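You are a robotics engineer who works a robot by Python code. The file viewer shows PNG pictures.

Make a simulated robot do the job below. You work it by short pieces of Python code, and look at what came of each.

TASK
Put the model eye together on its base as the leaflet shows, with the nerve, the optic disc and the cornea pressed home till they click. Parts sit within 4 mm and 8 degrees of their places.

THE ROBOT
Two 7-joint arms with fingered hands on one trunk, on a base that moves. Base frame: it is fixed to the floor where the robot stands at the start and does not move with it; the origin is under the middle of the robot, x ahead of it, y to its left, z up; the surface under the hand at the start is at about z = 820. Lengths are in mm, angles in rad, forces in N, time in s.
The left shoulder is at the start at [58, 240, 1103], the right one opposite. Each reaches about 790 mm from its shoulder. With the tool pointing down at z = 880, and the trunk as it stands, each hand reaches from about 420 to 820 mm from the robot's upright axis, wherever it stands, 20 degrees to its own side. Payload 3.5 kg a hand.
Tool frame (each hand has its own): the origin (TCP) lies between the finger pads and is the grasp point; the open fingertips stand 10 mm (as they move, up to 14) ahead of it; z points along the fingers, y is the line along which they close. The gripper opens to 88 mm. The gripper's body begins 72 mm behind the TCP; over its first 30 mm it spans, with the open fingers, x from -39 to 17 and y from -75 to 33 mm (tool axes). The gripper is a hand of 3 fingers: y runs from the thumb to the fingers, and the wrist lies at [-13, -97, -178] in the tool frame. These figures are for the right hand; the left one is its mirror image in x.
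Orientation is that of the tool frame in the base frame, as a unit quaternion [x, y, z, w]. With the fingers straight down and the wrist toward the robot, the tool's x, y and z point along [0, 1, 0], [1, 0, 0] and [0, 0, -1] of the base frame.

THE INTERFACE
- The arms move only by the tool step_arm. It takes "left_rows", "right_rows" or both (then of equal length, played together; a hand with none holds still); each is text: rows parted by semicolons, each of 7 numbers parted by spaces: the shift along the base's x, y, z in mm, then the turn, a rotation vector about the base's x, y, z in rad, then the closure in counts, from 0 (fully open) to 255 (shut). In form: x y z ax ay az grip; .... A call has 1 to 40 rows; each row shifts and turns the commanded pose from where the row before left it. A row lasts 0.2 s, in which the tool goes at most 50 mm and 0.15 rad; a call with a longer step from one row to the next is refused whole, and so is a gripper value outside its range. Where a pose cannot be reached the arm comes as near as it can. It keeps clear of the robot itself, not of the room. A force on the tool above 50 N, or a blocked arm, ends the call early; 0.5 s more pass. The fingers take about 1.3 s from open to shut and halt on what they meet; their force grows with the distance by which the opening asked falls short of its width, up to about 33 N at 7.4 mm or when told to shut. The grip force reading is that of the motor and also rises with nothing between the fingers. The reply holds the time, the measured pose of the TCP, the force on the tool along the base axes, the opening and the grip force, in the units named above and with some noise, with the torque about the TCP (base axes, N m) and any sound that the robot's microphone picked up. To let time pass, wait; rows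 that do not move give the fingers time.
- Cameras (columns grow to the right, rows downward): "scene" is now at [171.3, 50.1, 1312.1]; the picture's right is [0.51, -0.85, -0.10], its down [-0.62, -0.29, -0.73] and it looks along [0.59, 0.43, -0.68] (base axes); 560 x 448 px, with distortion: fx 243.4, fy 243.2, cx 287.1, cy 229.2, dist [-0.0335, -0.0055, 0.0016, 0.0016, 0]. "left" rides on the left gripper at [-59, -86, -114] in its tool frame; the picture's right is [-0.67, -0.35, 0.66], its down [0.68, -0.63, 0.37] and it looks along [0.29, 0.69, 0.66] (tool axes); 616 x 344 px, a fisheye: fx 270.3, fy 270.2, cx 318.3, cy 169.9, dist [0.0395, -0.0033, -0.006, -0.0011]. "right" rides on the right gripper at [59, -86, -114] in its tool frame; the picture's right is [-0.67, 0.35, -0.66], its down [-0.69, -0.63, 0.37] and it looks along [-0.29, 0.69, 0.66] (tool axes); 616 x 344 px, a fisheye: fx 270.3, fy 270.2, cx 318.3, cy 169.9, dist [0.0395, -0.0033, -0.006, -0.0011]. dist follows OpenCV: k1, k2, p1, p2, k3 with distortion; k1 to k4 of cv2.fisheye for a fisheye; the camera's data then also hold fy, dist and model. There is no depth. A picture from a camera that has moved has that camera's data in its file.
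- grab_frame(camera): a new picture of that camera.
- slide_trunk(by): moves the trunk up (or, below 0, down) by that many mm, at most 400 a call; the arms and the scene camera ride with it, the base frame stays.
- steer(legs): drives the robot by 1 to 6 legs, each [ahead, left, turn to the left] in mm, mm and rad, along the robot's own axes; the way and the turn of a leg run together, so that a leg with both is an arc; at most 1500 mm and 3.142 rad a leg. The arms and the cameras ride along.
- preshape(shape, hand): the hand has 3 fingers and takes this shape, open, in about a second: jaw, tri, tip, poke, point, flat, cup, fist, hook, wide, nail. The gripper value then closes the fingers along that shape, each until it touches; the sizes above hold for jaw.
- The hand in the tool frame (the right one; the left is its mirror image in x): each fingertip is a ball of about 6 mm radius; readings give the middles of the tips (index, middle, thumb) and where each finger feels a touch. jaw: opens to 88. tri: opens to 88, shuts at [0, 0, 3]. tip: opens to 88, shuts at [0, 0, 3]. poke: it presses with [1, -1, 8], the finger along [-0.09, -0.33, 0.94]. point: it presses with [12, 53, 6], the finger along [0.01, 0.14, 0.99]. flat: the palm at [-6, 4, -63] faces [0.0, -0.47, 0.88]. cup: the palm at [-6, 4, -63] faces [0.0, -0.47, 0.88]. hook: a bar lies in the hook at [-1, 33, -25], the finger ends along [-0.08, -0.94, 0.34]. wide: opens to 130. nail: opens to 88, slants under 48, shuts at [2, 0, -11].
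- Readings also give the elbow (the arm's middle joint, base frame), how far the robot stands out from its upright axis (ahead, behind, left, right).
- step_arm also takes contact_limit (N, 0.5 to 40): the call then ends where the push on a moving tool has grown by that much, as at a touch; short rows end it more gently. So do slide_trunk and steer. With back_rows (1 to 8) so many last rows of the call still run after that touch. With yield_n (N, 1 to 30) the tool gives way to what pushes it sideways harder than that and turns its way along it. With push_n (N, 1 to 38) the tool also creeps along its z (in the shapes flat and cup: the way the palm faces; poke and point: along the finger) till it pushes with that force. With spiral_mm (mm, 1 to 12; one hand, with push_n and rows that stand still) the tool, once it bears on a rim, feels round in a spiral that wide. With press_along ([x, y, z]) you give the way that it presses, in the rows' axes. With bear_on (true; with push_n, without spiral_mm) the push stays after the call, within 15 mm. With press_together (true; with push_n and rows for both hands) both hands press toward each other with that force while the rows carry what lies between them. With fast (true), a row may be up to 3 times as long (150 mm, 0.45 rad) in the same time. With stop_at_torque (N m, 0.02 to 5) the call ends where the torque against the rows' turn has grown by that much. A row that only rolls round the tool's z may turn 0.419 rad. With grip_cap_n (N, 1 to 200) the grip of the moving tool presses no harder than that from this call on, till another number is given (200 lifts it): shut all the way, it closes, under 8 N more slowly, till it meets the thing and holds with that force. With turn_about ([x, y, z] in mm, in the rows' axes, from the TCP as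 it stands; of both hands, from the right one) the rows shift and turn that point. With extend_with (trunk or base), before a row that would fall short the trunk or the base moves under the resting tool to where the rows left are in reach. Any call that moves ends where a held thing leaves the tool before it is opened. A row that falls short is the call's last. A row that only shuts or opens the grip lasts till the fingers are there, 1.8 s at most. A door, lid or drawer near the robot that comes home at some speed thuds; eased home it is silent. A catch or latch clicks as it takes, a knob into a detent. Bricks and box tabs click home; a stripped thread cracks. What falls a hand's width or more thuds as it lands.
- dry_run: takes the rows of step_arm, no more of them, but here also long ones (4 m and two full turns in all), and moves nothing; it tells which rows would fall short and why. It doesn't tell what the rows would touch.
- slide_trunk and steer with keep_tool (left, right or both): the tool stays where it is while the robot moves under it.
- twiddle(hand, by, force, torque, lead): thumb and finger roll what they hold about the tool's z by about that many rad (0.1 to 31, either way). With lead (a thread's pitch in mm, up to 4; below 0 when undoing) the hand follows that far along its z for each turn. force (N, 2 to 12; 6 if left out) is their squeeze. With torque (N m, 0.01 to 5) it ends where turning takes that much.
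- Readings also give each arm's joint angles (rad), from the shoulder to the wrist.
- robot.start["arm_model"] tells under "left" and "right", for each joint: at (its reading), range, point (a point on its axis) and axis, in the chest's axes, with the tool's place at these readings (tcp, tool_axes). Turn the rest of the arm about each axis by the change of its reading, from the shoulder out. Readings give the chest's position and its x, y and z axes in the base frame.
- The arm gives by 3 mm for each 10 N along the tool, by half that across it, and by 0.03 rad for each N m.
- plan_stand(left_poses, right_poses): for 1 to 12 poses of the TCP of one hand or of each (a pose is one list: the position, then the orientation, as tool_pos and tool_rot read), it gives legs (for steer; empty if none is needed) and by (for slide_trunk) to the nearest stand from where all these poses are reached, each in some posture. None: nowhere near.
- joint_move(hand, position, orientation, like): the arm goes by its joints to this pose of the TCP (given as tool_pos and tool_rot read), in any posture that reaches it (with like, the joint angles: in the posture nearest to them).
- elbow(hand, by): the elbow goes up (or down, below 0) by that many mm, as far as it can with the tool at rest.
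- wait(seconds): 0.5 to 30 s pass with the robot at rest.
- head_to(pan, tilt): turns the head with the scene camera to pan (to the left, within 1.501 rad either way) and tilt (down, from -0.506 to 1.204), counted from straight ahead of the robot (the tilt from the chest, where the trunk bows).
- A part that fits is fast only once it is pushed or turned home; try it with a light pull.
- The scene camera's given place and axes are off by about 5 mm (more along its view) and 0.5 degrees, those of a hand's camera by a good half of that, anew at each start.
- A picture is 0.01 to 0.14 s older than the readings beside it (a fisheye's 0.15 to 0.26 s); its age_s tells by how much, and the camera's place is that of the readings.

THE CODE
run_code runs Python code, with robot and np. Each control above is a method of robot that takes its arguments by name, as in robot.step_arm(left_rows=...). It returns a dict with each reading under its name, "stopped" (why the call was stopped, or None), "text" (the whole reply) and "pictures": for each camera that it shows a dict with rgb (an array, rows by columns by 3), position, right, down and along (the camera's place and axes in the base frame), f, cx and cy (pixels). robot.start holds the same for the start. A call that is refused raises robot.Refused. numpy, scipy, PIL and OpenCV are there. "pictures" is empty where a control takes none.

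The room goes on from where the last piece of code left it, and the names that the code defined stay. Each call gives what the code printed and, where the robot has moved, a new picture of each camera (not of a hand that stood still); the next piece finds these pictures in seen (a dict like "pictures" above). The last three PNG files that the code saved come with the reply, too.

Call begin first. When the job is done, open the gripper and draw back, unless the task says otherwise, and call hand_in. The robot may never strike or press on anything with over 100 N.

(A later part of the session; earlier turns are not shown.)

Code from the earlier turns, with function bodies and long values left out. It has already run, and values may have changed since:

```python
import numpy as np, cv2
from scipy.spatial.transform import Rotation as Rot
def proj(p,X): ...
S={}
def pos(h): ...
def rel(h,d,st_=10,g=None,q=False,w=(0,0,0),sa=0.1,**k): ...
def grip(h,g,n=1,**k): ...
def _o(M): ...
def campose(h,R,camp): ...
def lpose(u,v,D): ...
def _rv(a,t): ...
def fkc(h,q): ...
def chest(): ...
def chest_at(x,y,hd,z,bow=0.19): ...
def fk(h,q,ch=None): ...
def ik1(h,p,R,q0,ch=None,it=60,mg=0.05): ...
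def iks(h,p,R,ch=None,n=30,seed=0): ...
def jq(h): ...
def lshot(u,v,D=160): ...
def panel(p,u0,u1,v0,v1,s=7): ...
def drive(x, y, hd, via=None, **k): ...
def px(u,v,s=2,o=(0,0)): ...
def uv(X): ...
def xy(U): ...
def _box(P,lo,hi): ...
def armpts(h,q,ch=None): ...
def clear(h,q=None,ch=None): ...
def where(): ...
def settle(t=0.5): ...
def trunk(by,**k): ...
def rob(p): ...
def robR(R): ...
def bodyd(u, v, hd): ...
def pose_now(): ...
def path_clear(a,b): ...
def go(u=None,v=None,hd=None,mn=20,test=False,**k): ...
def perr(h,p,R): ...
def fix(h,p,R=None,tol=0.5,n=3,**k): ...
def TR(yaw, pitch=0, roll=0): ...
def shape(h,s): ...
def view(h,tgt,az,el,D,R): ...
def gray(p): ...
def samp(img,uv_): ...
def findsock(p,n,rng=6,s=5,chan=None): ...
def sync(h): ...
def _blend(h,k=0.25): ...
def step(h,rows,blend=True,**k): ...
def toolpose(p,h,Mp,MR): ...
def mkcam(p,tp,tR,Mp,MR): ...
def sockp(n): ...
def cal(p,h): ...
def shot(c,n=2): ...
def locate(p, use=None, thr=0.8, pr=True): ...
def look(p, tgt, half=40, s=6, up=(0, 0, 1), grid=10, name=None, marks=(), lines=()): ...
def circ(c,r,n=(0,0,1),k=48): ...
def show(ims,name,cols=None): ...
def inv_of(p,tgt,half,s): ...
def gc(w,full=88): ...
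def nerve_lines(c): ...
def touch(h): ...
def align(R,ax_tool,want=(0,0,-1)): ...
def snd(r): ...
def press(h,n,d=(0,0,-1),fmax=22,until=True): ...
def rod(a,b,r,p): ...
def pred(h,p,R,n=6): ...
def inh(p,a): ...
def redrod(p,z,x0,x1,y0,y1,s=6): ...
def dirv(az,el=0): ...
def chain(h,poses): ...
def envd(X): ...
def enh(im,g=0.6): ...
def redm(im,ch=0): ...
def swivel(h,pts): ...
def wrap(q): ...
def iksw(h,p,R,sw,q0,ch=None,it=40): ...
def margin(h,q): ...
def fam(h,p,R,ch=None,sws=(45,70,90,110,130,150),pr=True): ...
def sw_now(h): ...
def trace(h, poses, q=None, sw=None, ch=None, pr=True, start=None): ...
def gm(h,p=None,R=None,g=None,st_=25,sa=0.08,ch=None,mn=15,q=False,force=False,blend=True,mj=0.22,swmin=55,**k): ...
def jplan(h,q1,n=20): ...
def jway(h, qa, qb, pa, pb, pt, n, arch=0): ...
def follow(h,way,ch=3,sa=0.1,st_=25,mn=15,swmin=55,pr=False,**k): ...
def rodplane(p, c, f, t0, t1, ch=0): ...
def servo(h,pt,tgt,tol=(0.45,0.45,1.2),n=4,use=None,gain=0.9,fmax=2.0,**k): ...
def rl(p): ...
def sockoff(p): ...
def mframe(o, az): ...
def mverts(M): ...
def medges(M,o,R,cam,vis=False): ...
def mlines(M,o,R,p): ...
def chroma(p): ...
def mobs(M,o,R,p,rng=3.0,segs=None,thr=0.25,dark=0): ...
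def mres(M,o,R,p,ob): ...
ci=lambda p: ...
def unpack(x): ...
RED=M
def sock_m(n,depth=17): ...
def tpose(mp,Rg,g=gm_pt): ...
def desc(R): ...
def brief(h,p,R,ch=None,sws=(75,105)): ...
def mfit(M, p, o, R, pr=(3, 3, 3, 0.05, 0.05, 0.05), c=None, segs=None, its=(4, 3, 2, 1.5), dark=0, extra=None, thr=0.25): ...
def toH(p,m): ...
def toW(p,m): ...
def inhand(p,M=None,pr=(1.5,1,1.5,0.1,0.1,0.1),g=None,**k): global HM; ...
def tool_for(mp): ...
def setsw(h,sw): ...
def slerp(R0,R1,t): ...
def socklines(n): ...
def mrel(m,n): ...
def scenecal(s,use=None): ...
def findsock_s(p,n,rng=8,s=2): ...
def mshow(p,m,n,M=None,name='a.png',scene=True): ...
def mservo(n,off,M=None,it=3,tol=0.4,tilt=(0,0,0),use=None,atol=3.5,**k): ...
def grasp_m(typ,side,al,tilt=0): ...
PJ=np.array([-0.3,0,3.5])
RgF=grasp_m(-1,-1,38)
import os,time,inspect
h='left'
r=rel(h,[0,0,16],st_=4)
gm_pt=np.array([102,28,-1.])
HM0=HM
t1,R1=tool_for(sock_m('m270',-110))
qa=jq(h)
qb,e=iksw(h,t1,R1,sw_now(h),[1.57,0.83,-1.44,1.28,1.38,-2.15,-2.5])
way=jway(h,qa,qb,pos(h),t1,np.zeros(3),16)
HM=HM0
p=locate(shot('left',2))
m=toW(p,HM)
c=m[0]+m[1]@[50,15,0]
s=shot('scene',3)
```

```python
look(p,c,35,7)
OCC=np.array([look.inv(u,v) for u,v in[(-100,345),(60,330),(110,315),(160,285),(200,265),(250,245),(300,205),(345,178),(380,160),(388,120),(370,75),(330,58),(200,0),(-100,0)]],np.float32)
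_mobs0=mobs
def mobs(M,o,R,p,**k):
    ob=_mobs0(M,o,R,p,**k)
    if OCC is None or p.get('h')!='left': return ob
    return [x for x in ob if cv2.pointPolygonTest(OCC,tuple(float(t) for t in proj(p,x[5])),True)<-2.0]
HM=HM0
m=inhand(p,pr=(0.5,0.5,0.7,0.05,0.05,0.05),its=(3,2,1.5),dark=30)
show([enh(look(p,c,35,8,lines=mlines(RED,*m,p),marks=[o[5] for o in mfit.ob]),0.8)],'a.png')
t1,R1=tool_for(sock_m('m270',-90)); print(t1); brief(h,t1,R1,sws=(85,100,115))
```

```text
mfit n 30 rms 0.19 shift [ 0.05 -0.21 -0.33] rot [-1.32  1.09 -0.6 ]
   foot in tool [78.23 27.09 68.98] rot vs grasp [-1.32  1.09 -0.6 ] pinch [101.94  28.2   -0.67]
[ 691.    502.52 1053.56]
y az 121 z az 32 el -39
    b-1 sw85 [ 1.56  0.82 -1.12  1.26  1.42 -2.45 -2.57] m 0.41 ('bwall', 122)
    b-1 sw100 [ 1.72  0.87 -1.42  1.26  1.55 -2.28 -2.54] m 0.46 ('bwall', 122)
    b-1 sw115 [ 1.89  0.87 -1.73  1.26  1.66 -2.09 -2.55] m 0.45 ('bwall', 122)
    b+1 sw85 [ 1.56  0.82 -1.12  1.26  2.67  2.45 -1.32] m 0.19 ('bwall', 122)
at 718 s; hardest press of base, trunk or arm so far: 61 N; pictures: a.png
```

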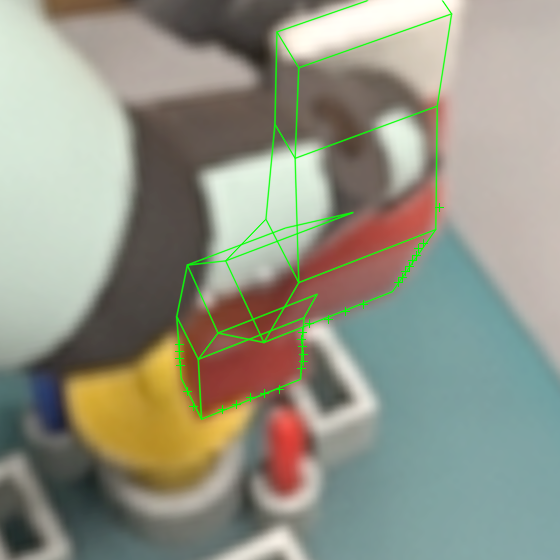

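```python
setsw(h,98); sync(h)
qa=jq(h); qb,e=iksw(h,t1,R1,sw_now(h),[1.72,0.87,-1.42,1.26,1.55,-2.28,-2.54]); print(qa,qb,e,sw_now(h))
way=jway(h,qa,qb,pos(h),t1,np.zeros(3),16)
q_,mm,cc,e=trace(h,way,pr=False); print(q_,mm,cc,e)
assert mm[0]>0.3 and cc[1]>20
follow(h,way,pr=True)
p=locate(shot('left',2)); m=inhand(p,pr=(0.5,0.5,0.7,0.05,0.05,0.05),its=(4,3,2,1.5),dark=30); c=m[0]+m[1]@[50,15,0]
show([enh(look(p,c,35,8),0.8),enh(look(p,c,35,8,lines=mlines(RED,*m,p)),0.8)],'a.png'); print(mrel(m,'m270'))
```

```text
elbow 56 None sw 97 [ 1.    1.61 -0.84  1.61  2.17 -0.54  0.8 ] ('ledge', 68)
[ 1.    1.61 -0.84  1.61  2.17 -0.54  0.8 ] [ 1.68  0.86 -1.37  1.26  1.53 -2.31 -2.55] 8.879576126516758e-06 97.17036079012973
[ 1.68  0.86 -1.37  1.26  1.53 -2.31 -2.55] (0.45, 7) ('ledge', 75) 0.00011376467362181382
720.5 [ 1.06  1.55 -0.82  1.55  2.15 -0.7   0.68] sw 93 ('ledge', 69) 1.5
721.4 [ 1.13  1.5  -0.81  1.48  2.15 -0.88  0.54] sw 89 ('ledge', 73) 1.5
722.4 [ 1.19  1.44 -0.81  1.43  2.13 -1.02  0.4 ] sw 86 ('ledge', 80) 1.5
723.5 [ 1.26  1.38 -0.82  1.37  2.11 -1.17  0.26] sw 83 ('ledge', 89) 1.1
724.5 [ 1.34  1.33 -0.87  1.33  2.11 -1.28  0.11] sw 82 ('ledge', 101) 0.5
725.4 [ 1.4   1.28 -0.87  1.29  2.09 -1.4  -0.04] sw 81 ('ledge', 112) 0.4
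726.5 [ 1.44  1.23 -0.89  1.26  2.07 -1.51 -0.19] sw 80 ('ledge', 123) 0.4
727.5 [ 1.48  1.18 -0.9   1.23  2.05 -1.61 -0.35] sw 79 ('ledge', 134) 0.4
728.6 [ 1.51  1.14 -0.92  1.22  2.03 -1.69 -0.51] sw 79 ('ledge', 144) 1.1
729.6 [ 1.53  1.1  -0.93  1.22  2.   -1.77 -0.66] sw 79 ('ledge', 153) 1.2
730.5 [ 1.55  1.07 -0.95  1.22  1.98 -1.86 -0.81] sw 79 ('ledge', 161) 1.0
731.5 [ 1.56  1.04 -0.97  1.23  1.95 -1.93 -0.97] sw 80 ('ledge', 167) 1.0
732.7 [ 1.58  1.02 -0.99  1.24  1.93 -2.   -1.12] sw 81 ('ledge', 173) 1.0
733.6 [ 1.58  0.99 -1.02  1.25  1.89 -2.07 -1.28] sw 82 ('bwall', 177) 1.0
734.5 [ 1.59  0.98 -1.04  1.26  1.85 -2.13 -1.44] sw 83 ('bwall', 177) 1.0
735.7 [ 1.59  0.96 -1.06  1.28  1.81 -2.19 -1.61] sw 84 ('bwall', 177) 1.0
736.8 [ 1.6   0.94 -1.09  1.29  1.77 -2.24 -1.77] sw 85 ('bwall', 174) 1.0
737.8 [ 1.61  0.91 -1.12  1.28  1.72 -2.3  -1.94] sw 86 ('bwall', 159) 1.9
738.8 [ 1.63  0.9  -1.19  1.29  1.67 -2.32 -2.1 ] sw 89 ('bwall', 147) 1.9
739.8 [ 1.63  0.88 -1.22  1.29  1.6  -2.36 -2.29] sw 90 ('bwall', 136) 3.0
740.8 [ 1.64  0.85 -1.26  1.27  1.54 -2.39 -2.46] sw 92 ('bwall', 125) 3.0
741.8 [ 1.64  0.85 -1.28  1.28  1.52 -2.4  -2.52] sw 93 ('bwall', 124) 3.0
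left p=[ 692.3  497.2 1052.5] F=[ 0.   0.6 -0.1] T=[0.02 0.01 0.01] open=3.0 ff=7.3
locate ['m180', 'm270', 'p1'] shift [0.6  0.62 0.29] [ 0.05 -0.04 -0.01] rms px 0.05
mfit n 25 rms 0.82 shift [ 0.42 -0.33  3.88] rot [ 0.93  2.64 -2.45]
   foot in tool [73.51 22.9  75.56] rot vs grasp [-0.4   3.7  -3.08] pinch [101.66  28.46  -4.57]
(array([88.89,  9.37,  8.36]), array([ 0.96,  2.82, -2.59]))
at 742 s; hardest press of base, trunk or arm so far: 61 N; pictures: scene, left, a.png
```

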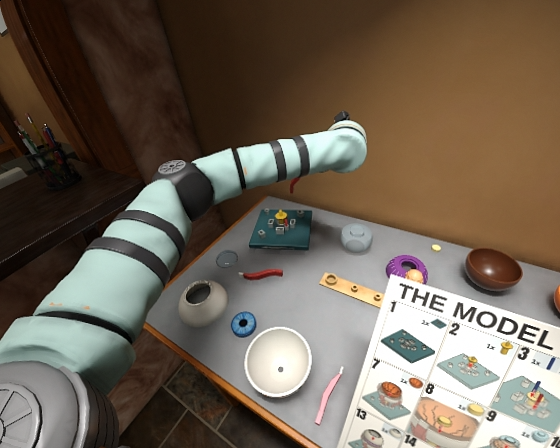

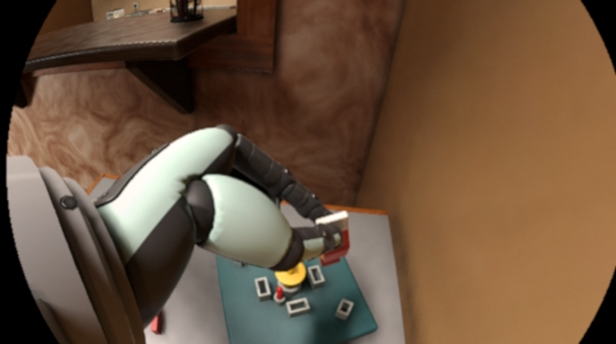

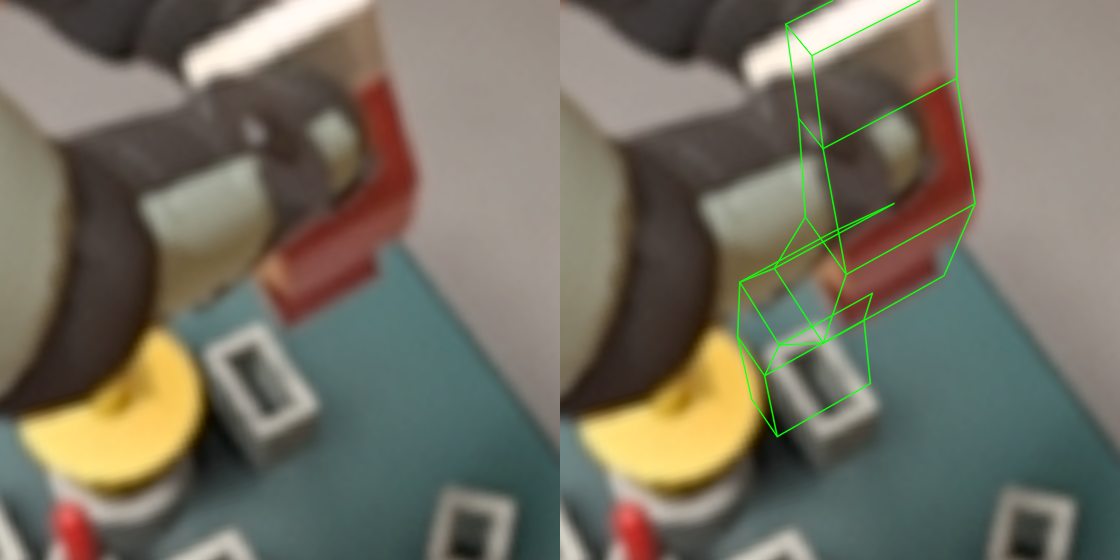

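```python
def guess(typ,side,als,p,M=None,g=None,tl=(0,),**k):
    global HM,HM0
    M=RED if M is None else M; g=gm_pt if g is None else g; best=None
    for al in als:
        for t_ in tl:
            Rg=grasp_m(typ,side,al,t_); H_=(Rg.T@(-g)+PJ,Rg.T); n=len(mobs(M,*toW(p,H_),p,rng=2.5,dark=30,**k))
            if best is None or n>best[0]: best=(n,al,t_,H_)
    print('guess',best[:3]); HM=HM0=best[3]
p=locate(shot('left',2))
guess(-1,-1,range(40,70,1),p,tl=(-2,0,2))
m=inhand(p,pr=(0.5,0.5,0.7,0.05,0.05,0.05),its=(3,2,1.5),dark=30); c=m[0]+m[1]@[50,15,0]
show([enh(look(p,c,35,8),0.8),enh(look(p,c,35,8,lines=mlines(RED,*m,p),marks=[o[5] for o in mfit.ob]),0.8)],'a.png'); print(mrel(m,'m270'))
```

```text
locate ['m180', 'm270'] shift [0.61 0.63 0.25] [ 0.05 -0.04 -0.01] rms px 0.07
guess (33, 62, -2)
mfit n 29 rms 0.79 shift [-0.18  0.76  2.37] rot [-30.29 -11.36   1.76]
   foot in tool [47.48 34.61 91.17] rot vs grasp [-30.29 -11.36   1.76] pinch [101.69  28.54  -3.41]
(array([99.4 , -2.92, 36.58]), array([-27.43,  10.42,  10.22]))
at 743 s; hardest press of base, trunk or arm so far: 61 N; pictures: scene, a.png
```

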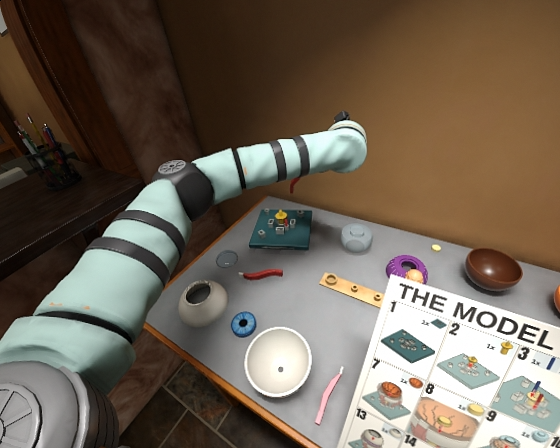

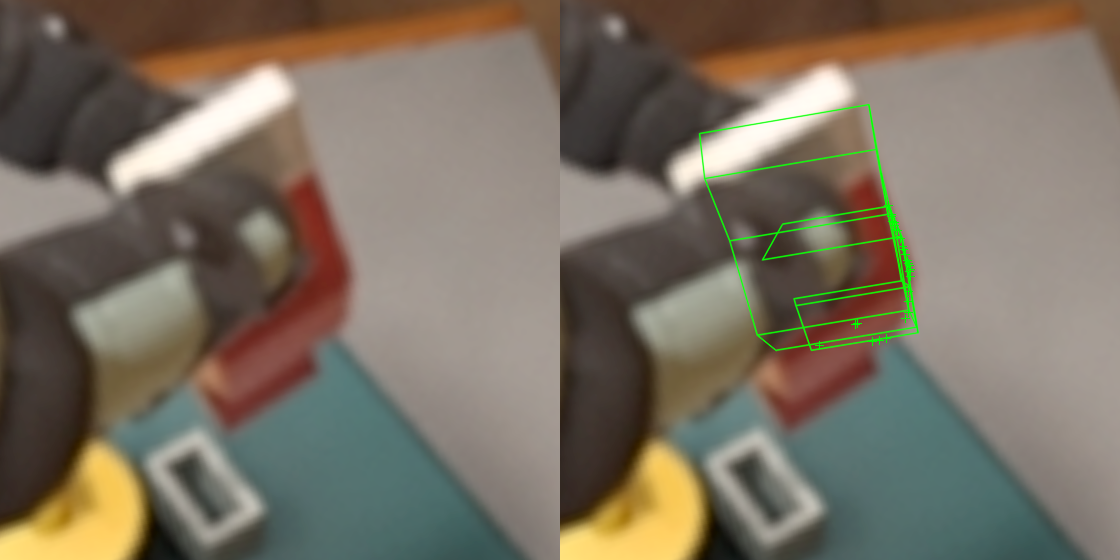

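```python
from scipy.optimize import minimize
def silh(M,m,p,box,s=2,last=None):
    V_=mverts(M)@m[1].T+m[0]; U=(proj(p,V_)-box[:2]+0.5)*s-0.5; im=np.zeros((int((box[3]-box[1])*s),int((box[2]-box[0])*s)),np.uint8)
    for i in range(len(M)-2 if last is None else last):
        hl=cv2.convexHull(np.round(U[i:i+2].reshape(-1,2)*16).astype(np.int32)); cv2.fillConvexPoly(im,hl,255,cv2.LINE_AA,4)
    return im
def redp(p):
    return np.clip((chroma(p)-0.18)/0.3,0,1)
def sfit(p,M,typ,side,als,g=None,pf=redp,occ=None,top=3):
    global HM,HM0
    g=gm_pt if g is None else g; c0=proj(p,inh(p,PJ)); H_,W_=p['rgb'].shape[:2]; box=np.array([0,0,W_,H_]); s=1
    obs=pf(p).astype(np.float32); w=np.ones_like(obs)
    if occ is not None: cv2.fillPoly(w,[occ.astype(np.int32)],0)
    def pose(al,x):
        Rg=grasp_m(typ,side,al)@np.eye(3); Rg=Rot.from_rotvec(np.radians([x[0],0,x[1]])).as_matrix()@Rg
        return Rg.T@(-(g+np.array([x[2],0,x[3]])))+PJ,Rg.T
    def cost(al,x):
        a=silh(M,toW(p,pose(al,x)),p,box,1)/255.
        return -((a*(2*obs-1))*w).sum()+3*((x[0]/3)**2+(x[1]/3)**2+(x[2]/1.5)**2+(x[3]/1.5)**2)
    res=sorted((cost(al,[0,t_,0,0]),al,t_) for al in als for t_ in(-4,-2,0,2,4))
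    best=None
    for c_,al,t_ in res[:top]:
        x0=np.array([al,0,t_,0,0.]); r=minimize(lambda x:cost(x[0],x[1:]),x0,method='Nelder-Mead',options=dict(initial_simplex=np.vstack([x0,x0+np.diag([2,2,1.5,1,1])]),maxfev=250))
        if best is None or r.fun<best.fun: best=r
    print('sfit',best.x,'%.0f'%best.fun); HM=pose(best.x[0],best.x[1:]); Rg=grasp_m(typ,side,best.x[0]); HM0=(Rg.T@(-g)+PJ,Rg.T)
    return toW(p,HM)
t0=time.time(); m=sfit(p,RED,-1,-1,range(36,70,2),occ=OCC); print(time.time()-t0); c=m[0]+m[1]@[50,15,0]
m2=inhand(p,pr=(0.3,0.3,0.3,0.01,0.01,0.01),its=(1.5,1),dark=30)
show([enh(look(p,c,35,8,lines=mlines(RED,*m,p)),0.8),enh(look(p,c,35,8,lines=mlines(RED,*m2,p),marks=[o[5] for o in mfit.ob]),0.8)],'a.png'); print(mrel(m,'m270'),mrel(m2,'m270'))
```

```text
sfit [53.87  1.43 -2.61  0.93 -0.82] -357
1.0210826396942139
mfit n 22 rms 0.56 shift [-0.08  1.52  0.13] rot [ 0.15 -0.39  0.12]
   foot in tool [58.08 31.32 86.72] rot vs grasp [-1.27 -0.38  2.74] pinch [103.    26.48  -1.95]
(array([94.18, -0.73, 27.13]), array([ 0.2 , 14.92,  3.42])) (array([93.92,  0.56, 26.54]), array([ 0.37, 14.54,  3.52]))
at 743 s; hardest press of base, trunk or arm so far: 61 N; pictures: a.png
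```

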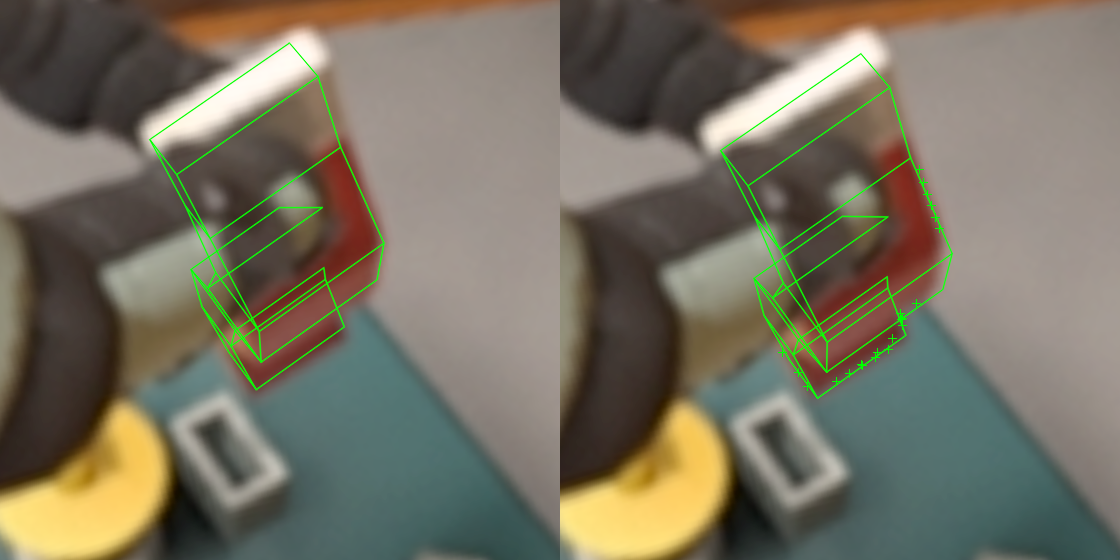

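```python
sync(h); gm(h,pos(h)+[0,2,-72],q=True); print(jq(h),sw_now(h))
for cap in(4,2.5):
    grip(h,255,n=4,grip_cap_n=cap); settle(1.0)
    p=locate(shot('left',2)); m=sfit(p,RED,-1,-1,range(32,60,2),occ=OCC); print(mrel(m,'m270'),S['left_touch'])
c=m[0]+m[1]@[50,15,0]
show([enh(look(p,c,35,8),0.8),enh(look(p,c,35,8,lines=mlines(RED,*m,p)),0.8)],'a.png')
```

```text
[ 1.53  0.81 -1.31  1.26  1.39 -2.27 -2.5 ] 93.8507609281438
left p=[694.4 499.7 980.4] F=[ 0.6 -0.1  0.2] T=[-0.03  0.01 -0.04] open=1.6 ff=4.2
locate ['m270', 'p1'] shift [0.43 0.51 0.5 ] [ 0.03 -0.02 -0.01] rms px 0.09
sfit [51.46 -1.02  1.96  0.43 -0.62] -612
(array([18.52,  5.76, 24.4 ]), array([ 2.11, 12.61, -1.43])) [[-1.5, 1.5, 3.2], None, [-0.8, -1.7, 2.8]]
left p=[694.4 499.8 980.4] F=[ 0.2 -0.5 -0.2] T=[ 0.03 -0.01 -0.01] open=0.3 ff=2.6
locate ['m270', 'p1'] shift [0.42 0.49 0.5 ] [ 0.03 -0.02 -0.  ] rms px 0.10
sfit [49.29  1.62  1.5   0.72 -0.17] -553
(array([17.76,  5.09, 21.29]), array([-0.43, 10.42, -0.74])) [[-1.5, 1.7, 2.1], None, [-0.5, -2.1, 3.0]]
at 750 s; hardest press of base, trunk or arm so far: 61 N; pictures: scene, left, a.png
```

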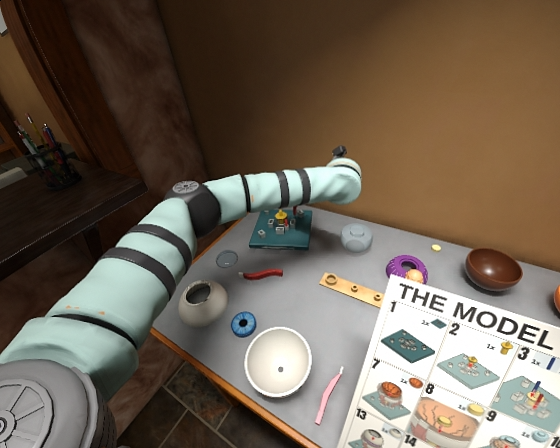

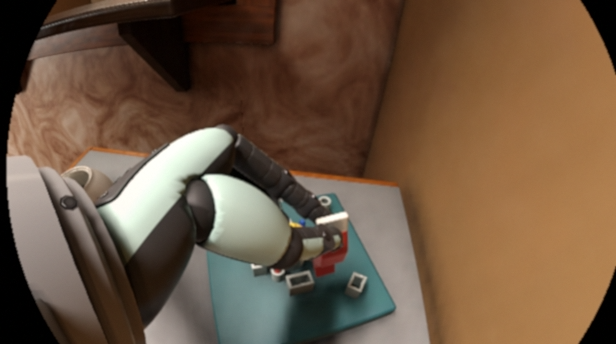

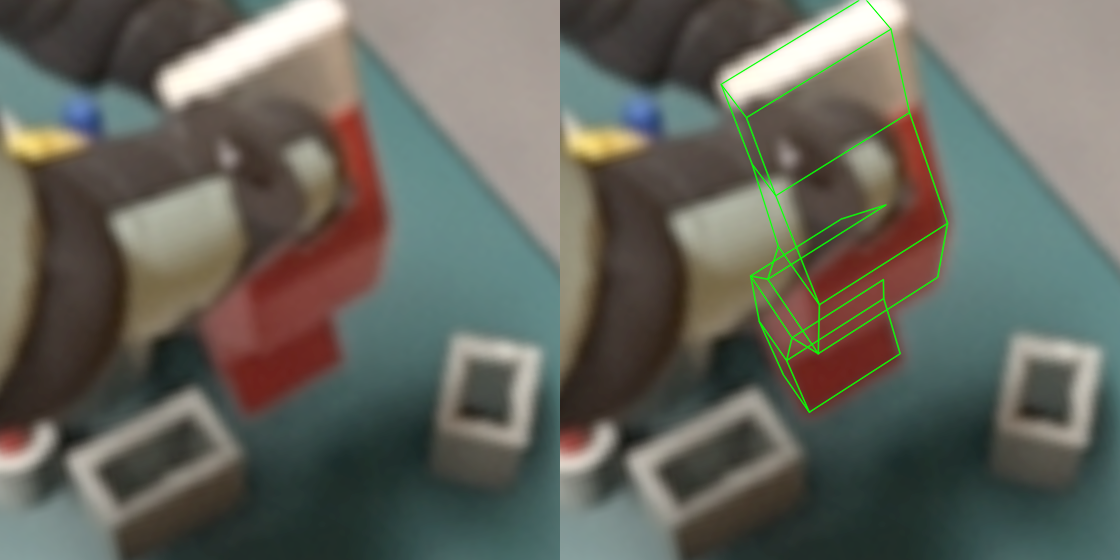

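```python
grip(h,255,n=2,grip_cap_n=2)
for i in range(3):
    settle(3.0)
    p=locate(shot('left',2),pr=False); m=sfit(p,RED,-1,-1,range(32,56,2),occ=OCC); print(mrel(m,'m270'),S['left_touch'])
c=m[0]+m[1]@[50,15,0]
show([enh(look(p,c,35,8),0.8),enh(look(p,c,35,8,lines=mlines(RED,*m,p)),0.8)],'a.png')
```

```text
left p=[694.4 499.8 980.4] F=[ 0.  -0.4 -0.8] T=[ 0.    0.03 -0.02] open=0.0 ff=2.3
sfit [48.6   1.35  3.87  0.99 -0.42] -595
(array([16.26,  9.41, 20.5 ]), array([-0.35,  9.75, -3.15])) [[-1.0, 1.7, 2.3], None, [0.1, -3.0, 2.5]]
sfit [49.07  0.71  3.96  0.81 -0.16] -582
(array([16.48,  9.53, 20.79]), array([ 0.26, 10.23, -3.28])) [[-1.1, 1.8, 3.2], None, [-0.5, -3.2, 3.2]]
sfit [48.8   0.96  3.96  0.78 -0.29] -589
(array([16.44,  9.56, 20.56]), array([ 0.03,  9.96, -3.26])) [[-0.6, 2.2, 3.4], None, [0.1, -3.2, 2.9]]
at 761 s; hardest press of base, trunk or arm so far: 61 N; pictures: scene, a.png
```

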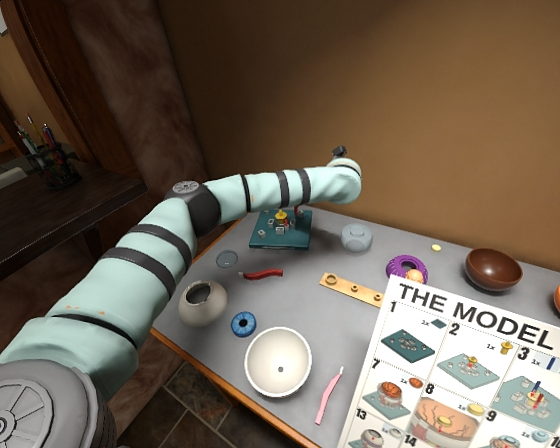

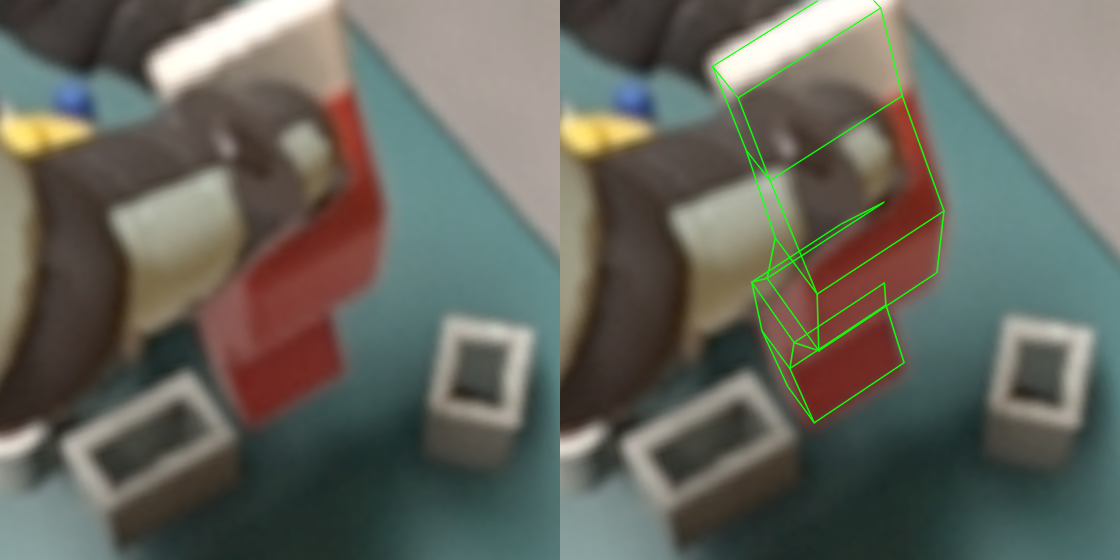

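```python
grip(h,255,n=3,grip_cap_n=9)
p=locate(shot('left',2),pr=False); m=sfit(p,RED,-1,-1,range(40,56,2),occ=OCC); print(mrel(m,'m270'))
m=inhand(p,pr=(0.2,0.2,0.2,0.01,0.02,0.02),its=(1.5,1),dark=30); print(mrel(m,'m270'))
o_,R_=sock_m('m270',0); want=(o_+R_@[10,0,0],R_@Rot.from_rotvec(np.radians([0,2,0])).as_matrix())
t1,R1=tool_for(want); print(t1,desc(R1)); print(trace(h,[(t1,R1)],pr=False))
gm(h,t1,R1,sa=0.04,st_=6)
p=locate(shot('left',2),pr=False); m=inhand(p,pr=(0.2,0.2,0.2,0.01,0.03,0.03),its=(3,2,1.5,1),dark=30); print(mrel(m,'m270'))
mshow(p,m,'m270')
```

```text
left p=[694.4 499.8 980.4] F=[ 0.  -0.7  0.5] T=[ 0.   -0.03  0.01] open=1.1 ff=8.6
sfit [49.47  1.14 -1.59  0.78  0.63] -432
(array([19.11, -0.45, 20.29]), array([ 0.33, 10.57,  2.3 ]))
mfit n 22 rms 0.41 shift [-0.04  0.5   0.5 ] rot [-0.21 -0.21 -0.23]
   foot in tool [65.19 29.93 81.89] rot vs grasp [-1.35 -0.22  1.37] pinch [102.82  27.5   -0.87]
(array([18.97,  0.44, 20.55]), array([ 0.1 , 10.36,  2.1 ]))
[687.58 501.48 974.75] y az 121 z az 29 el -47
(array([ 1.55,  0.82, -1.31,  1.2 ,  1.5 , -2.22, -2.63]), (0.37, 7), ('bwall', 110), np.float64(0.0001649587588324857))
err 0.9 mm 0.2 deg q [ 1.54  0.82 -1.27  1.22  1.5  -2.27 -2.61] sw 92 ('bwall', 112) left p=[687.9 502.3 974.8] F=[-1.   0.2 -0.1] T=[ 0.01  0.02 -0.02] open=0.5 ff=9.1
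mfit n 23 rms 0.51 shift [-0.02  0.15  0.17] rot [-0.14  0.34 -0.12]
   foot in tool [64.6  29.55 82.5 ] rot vs grasp [-1.49  0.12  1.25] pinch [102.85  27.35  -1.04]
(array([11.08, -0.47,  2.66]), array([-0.02,  2.57,  0.08]))
scenecal ['m90', 'm180', 'p1', 'g'] [-3.17 -2.39] 0.09
at 765 s; hardest press of base, trunk or arm so far: 61 N; pictures: scene, left, a.png
```

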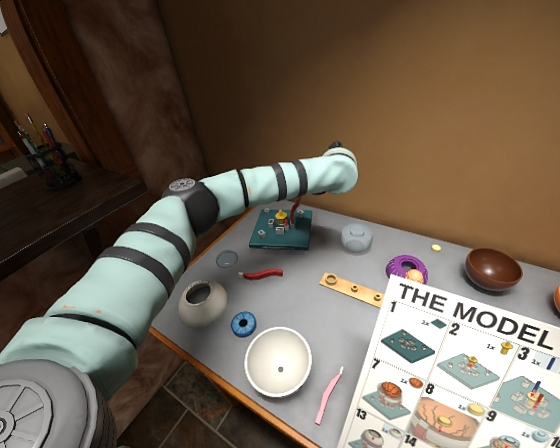

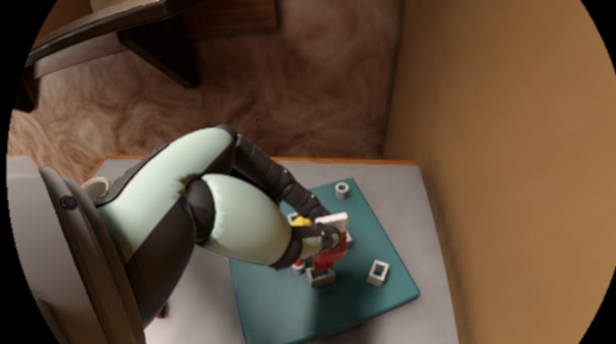

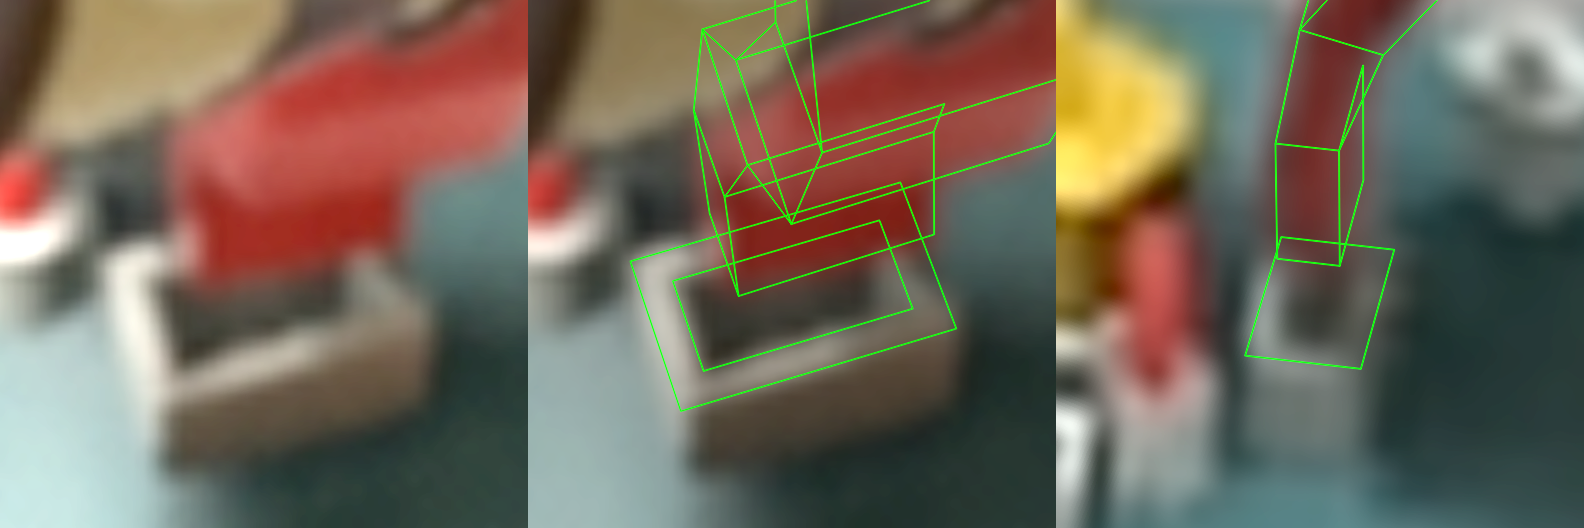

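```python
def mlook(n,M=None,use=None,pr=(0.15,0.15,0.15,0.01,0.03,0.03),its=(3,2,1.2),**k):
    settle(0.5); F=np.array(S['left_mean force']); p=locate(shot('left',2),pr=False,use=use); m=inhand(p,M,pr=pr,its=its,dark=30,**k)
    d,a=mrel(m,n); print('>> foot (h,o,t)',d,'tilt',a,'F',F); return p,m,d
def mserv(n,off,M=None,it=3,tol=0.35,**k):
    o,R=sock_m(n,0)
    for i in range(it+1):
        p,m,d=mlook(n,M,**k); e=np.array(off)-d
        if (abs(e[0])<1.0 and np.abs(e[1:]).max()<tol) or i==it: break
        rel('left',R@e,st_=2,q=True)
    return p,m
p,m=mserv('m270',[3,0,0]); mshow(p,m,'m270')
```

```text
mfit n 22 rms 0.56 shift [-0.    0.07  0.28] rot [ 0.06  0.02 -0.94]
   foot in tool [64.74 27.81 83.02] rot vs grasp [-1.43  0.13  0.31] pinch [102.86  27.3   -1.32]
>> foot (h,o,t) [10.61  1.24  3.01] tilt [ 0.03  2.59 -0.86] F [ 0.45 -0.05 -0.16]
mfit n 21 rms 0.49 shift [0.01 0.03 0.11] rot [ 0.02 -0.16 -0.1 ]
   foot in tool [64.91 27.6  82.94] rot vs grasp [-1.42 -0.03  0.21] pinch [102.86  27.26  -1.42]
>> foot (h,o,t) [ 3.63  0.05 -0.77] tilt [ 0.03  2.48 -1.  ] F [ 0.03 -0.24 -0.08]
mfit n 21 rms 0.45 shift [-0.    0.02  0.06] rot [-0.13 -0.03  0.06]
   foot in tool [64.83 27.67 82.97] rot vs grasp [-1.55 -0.06  0.26] pinch [102.86  27.24  -1.49]
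>> foot (h,o,t) [ 2.15 -0.27  0.5 ] tilt [-0.11  2.54 -0.94] F [-0.05 -0.1  -0.37]
mfit n 22 rms 0.33 shift [0.   0.02 0.05] rot [-0.03 -0.04  0.17]
   foot in tool [64.78 27.95 82.9 ] rot vs grasp [-1.58 -0.1   0.44] pinch [102.85  27.22  -1.54]
>> foot (h,o,t) [ 2.71  0.33 -0.  ] tilt [-0.15  2.41 -0.72] F [ 0.16  0.   -0.63]
scenecal ['m90', 'm180', 'p1', 'p2', 'g'] [-2.88 -2.19] 0.12
at 772 s; hardest press of base, trunk or arm so far: 61 N; pictures: scene, left, a.png
```

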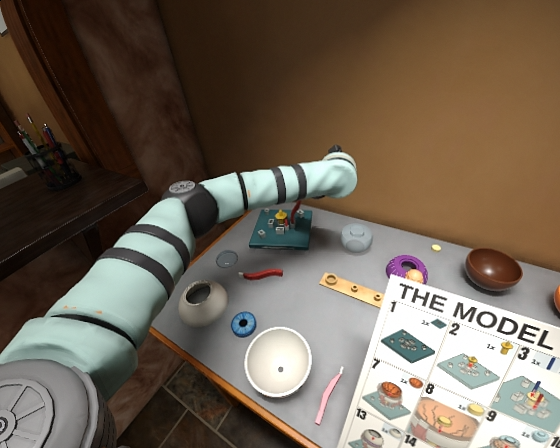

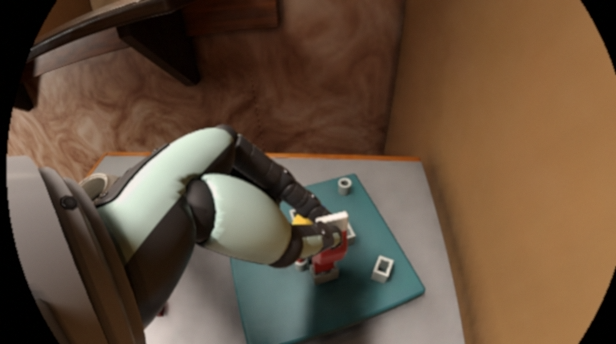

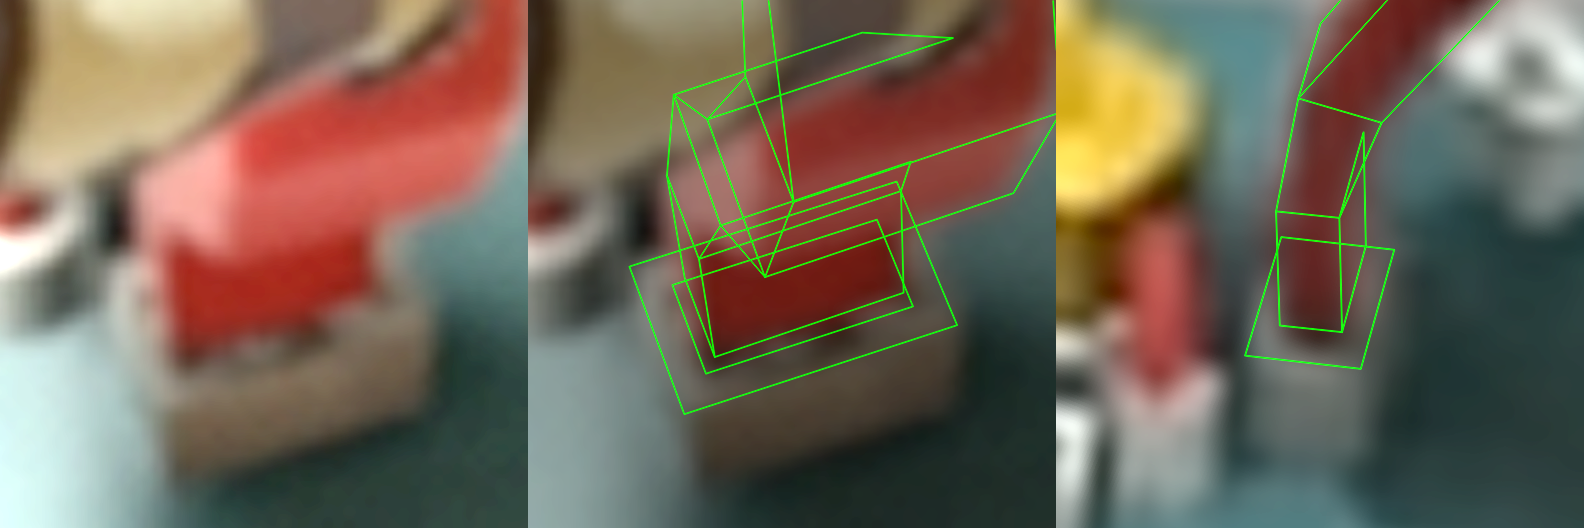

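```python
rel(h,0.3*dirv(30),q=True)
press(h,7,(0,0,-1),fmax=3)
p=locate(shot('left',2),pr=False); m=toW(p,HM); print(mrel(m,'m270')); mshow(p,m,'m270')
```

```text
left p=[684.4 503.3 967.2] F=[-0.9  0.3  0.7] T=[-0.01 -0.02  0.01] open=0.3 ff=9.0
left p=[684.5 502.7 966.7] F=[-0.6  0.9 -0.5] T=[-0.01 -0.02  0.02] open=0.6 ff=9.1
left p=[684.7 503.1 965.6] F=[ 0.9 -0.3  1.3] T=[0.01 0.01 0.03] open=0.7 ff=8.8
left p=[684.6 503.1 965.1] F=[0.3 0.1 3.7] T=[ 0.04  0.02 -0.01] open=0.7 ff=9.1
(array([0.48, 0.09, 0.19]), array([-0.13,  2.52, -0.72]))
scenecal ['m90', 'm180', 'p1', 'g'] [-3.21 -2.2 ] 0.07
at 776 s; hardest press of base, trunk or arm so far: 61 N; pictures: scene, a.png
```

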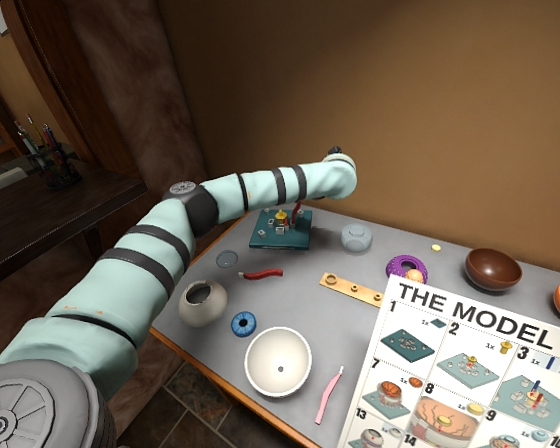

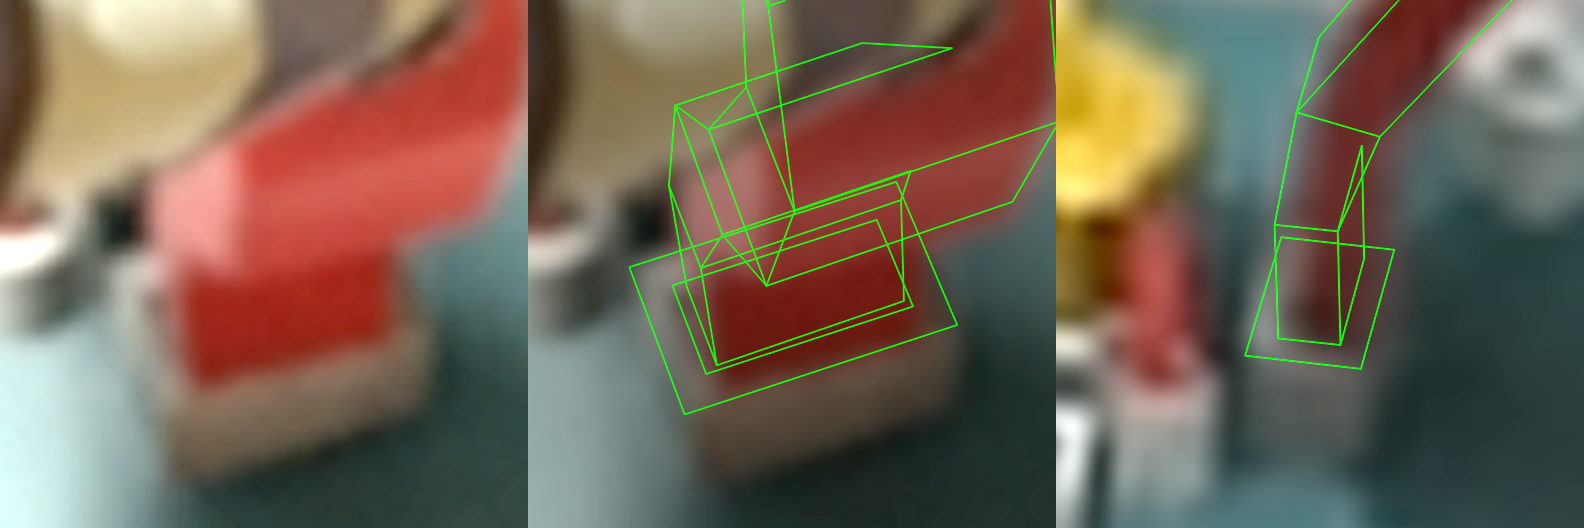

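```python
rel(h,[0,0,2.5],q=True)
for i in range(3): p,m,d=mlook('m270')
mshow(p,m,'m270')
```

```text
mfit n 32 rms 0.51 shift [ 0.03 -0.14 -0.14] rot [-0.26  0.41 -2.49]
   foot in tool [65.06 23.61 84.13] rot vs grasp [-1.84  0.28 -2.06] pinch [102.85  27.4   -1.39]
>> foot (h,o,t) [0.78 4.04 1.25] tilt [-0.42  2.89 -3.15] F [-0.11  0.17 -0.15]
mfit n 31 rms 0.45 shift [ 0.04 -0.1  -0.05] rot [-0.25  0.   -0.06]
   foot in tool [65.   23.6  84.17] rot vs grasp [-2.09  0.28 -2.12] pinch [102.82  27.5   -1.34]
>> foot (h,o,t) [0.75 4.03 1.34] tilt [-0.63  2.81 -3.19] F [ 0.33 -0.11 -0.02]
mfit n 32 rms 0.49 shift [ 0.03 -0.07 -0.03] rot [-0.15 -0.06 -0.06]
   foot in tool [65.05 23.55 84.13] rot vs grasp [-2.25  0.22 -2.18] pinch [102.78  27.57  -1.32]
>> foot (h,o,t) [0.75 4.08 1.28] tilt [-0.78  2.75 -3.25] F [ 0.06 -0.62 -0.35]
scenecal ['m90', 'm180', 'p1', 'g'] [-3.05 -2.34] 0.08
at 780 s; hardest press of base, trunk or arm so far: 61 N; pictures: scene, a.png
```

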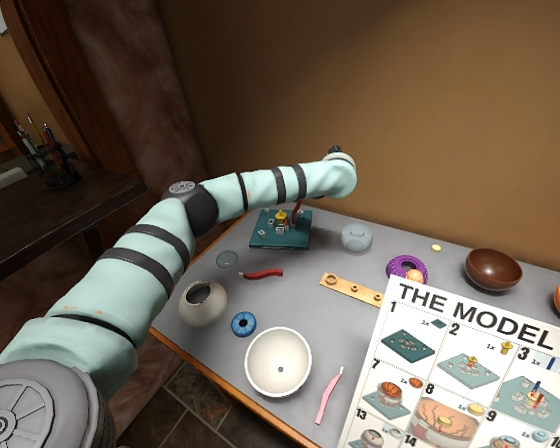

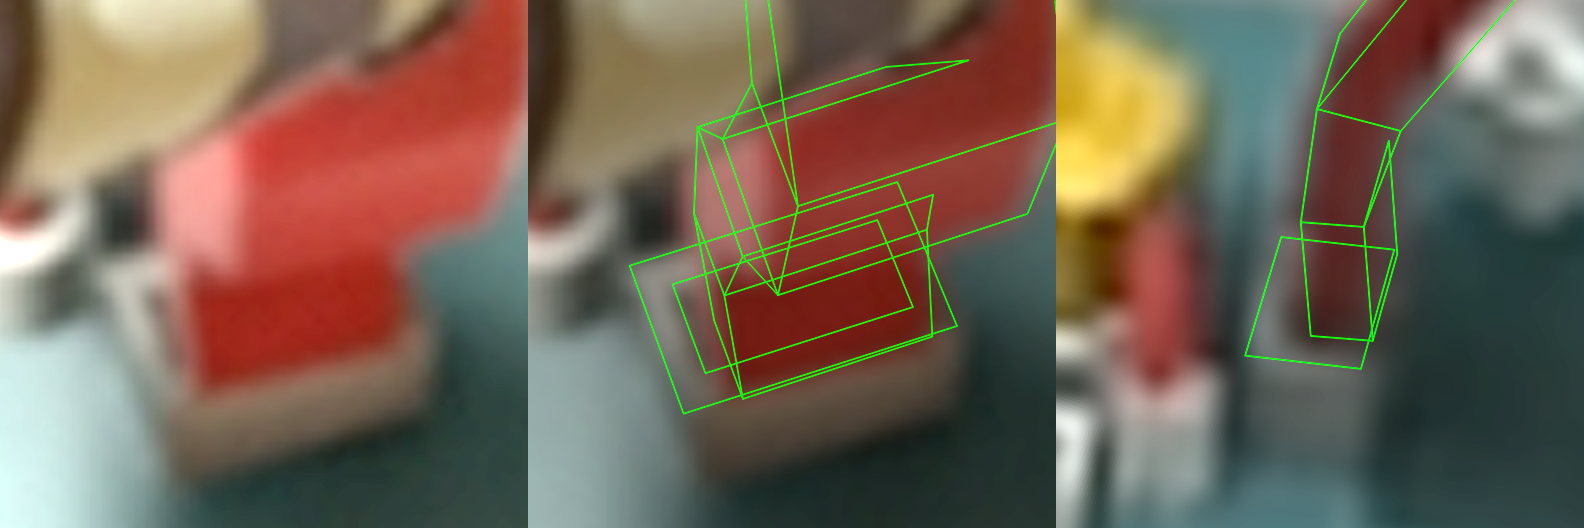

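```python
o_,R_=sock_m('m270',0)
rel(h,R_@[0.8,-3.5,-0.6],st_=2,q=True)
for i in range(2): p,m,d=mlook('m270',pr=(0.15,0.15,0.15,0.005,0.03,0.03))
mshow(p,m,'m270')
```

```text
mfit n 27 rms 0.42 shift [ 0.04 -0.06  0.04] rot [-0.02 -0.08  0.37]
   foot in tool [64.97 24.29 83.94] rot vs grasp [-2.27  0.15 -1.81] pinch [102.74  27.62  -1.36]
>> foot (h,o,t) [2.46 0.74 0.16] tilt [-0.77  2.71 -2.99] F [-0.01  0.09 -0.25]
mfit n 29 rms 0.43 shift [ 0.04 -0.07  0.02] rot [-0.01 -0.04 -0.07]
   foot in tool [65.01 24.24 83.9 ] rot vs grasp [-2.28  0.1  -1.87] pinch [102.71  27.7   -1.38]
>> foot (h,o,t) [2.48 0.78 0.1 ] tilt [-0.78  2.66 -3.05] F [-0.51 -0.04 -0.1 ]
scenecal ['m90', 'm180', 'p1', 'p2', 'g'] [-2.83 -2.23] 0.12
at 783 s; hardest press of base, trunk or arm so far: 61 N; pictures: scene, a.png
```

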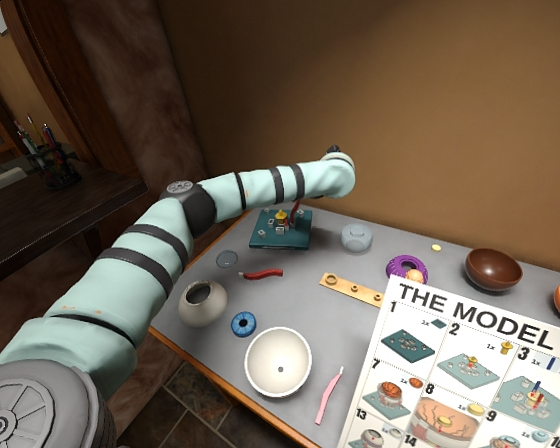

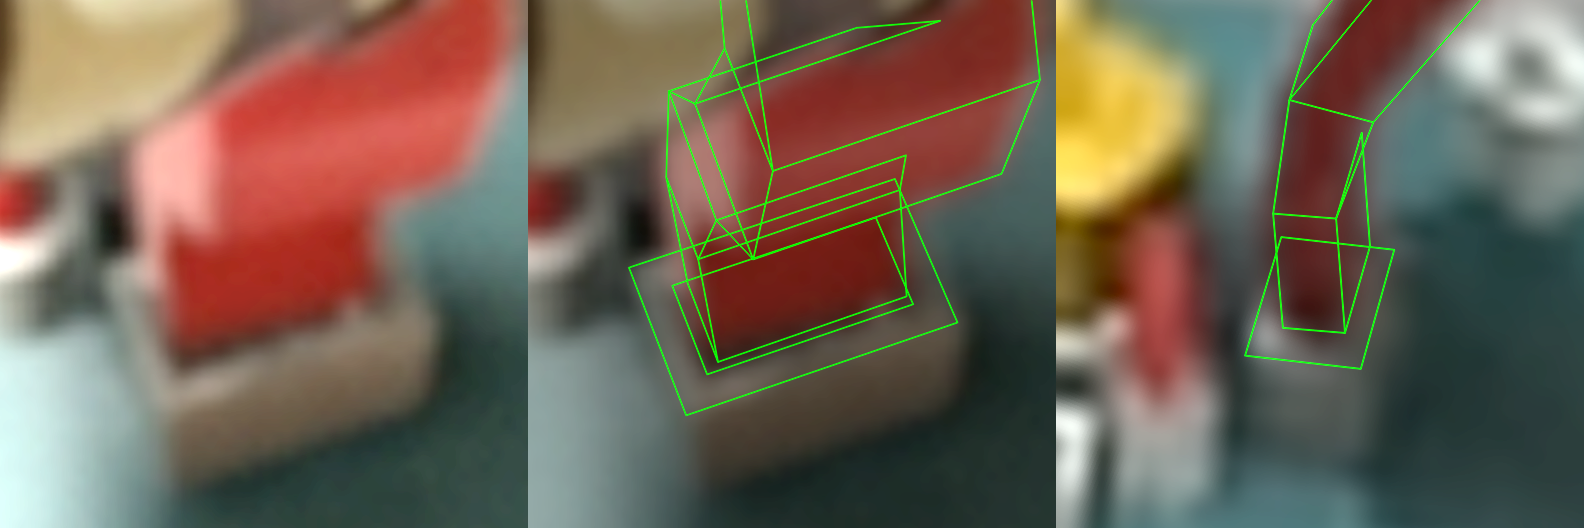

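```python
r=rel(h,R_@[-6,-0.2,0.3],st_=1.5,contact_limit=2.5)
settle(0.5); print(S['left_mean force'])
p=locate(shot('left',2),pr=False); m=toW(p,HM); print(mrel(m,'m270')); mshow(p,m,'m270')
```

```text
left p=[683.2 505.4 962.4] F=[-0.4 -0.7  0.2] T=[-0.01  0.01  0.05] open=0.8 ff=8.7
[0.24, 0.3, 0.05]
(array([-3.61,  0.36,  0.37]), array([-0.78,  2.65, -3.07]))
scenecal ['m90', 'm180', 'p1', 'g'] [-3.13 -2.37] 0.08
at 786 s; hardest press of base, trunk or arm so far: 61 N; pictures: scene, left, a.png
```

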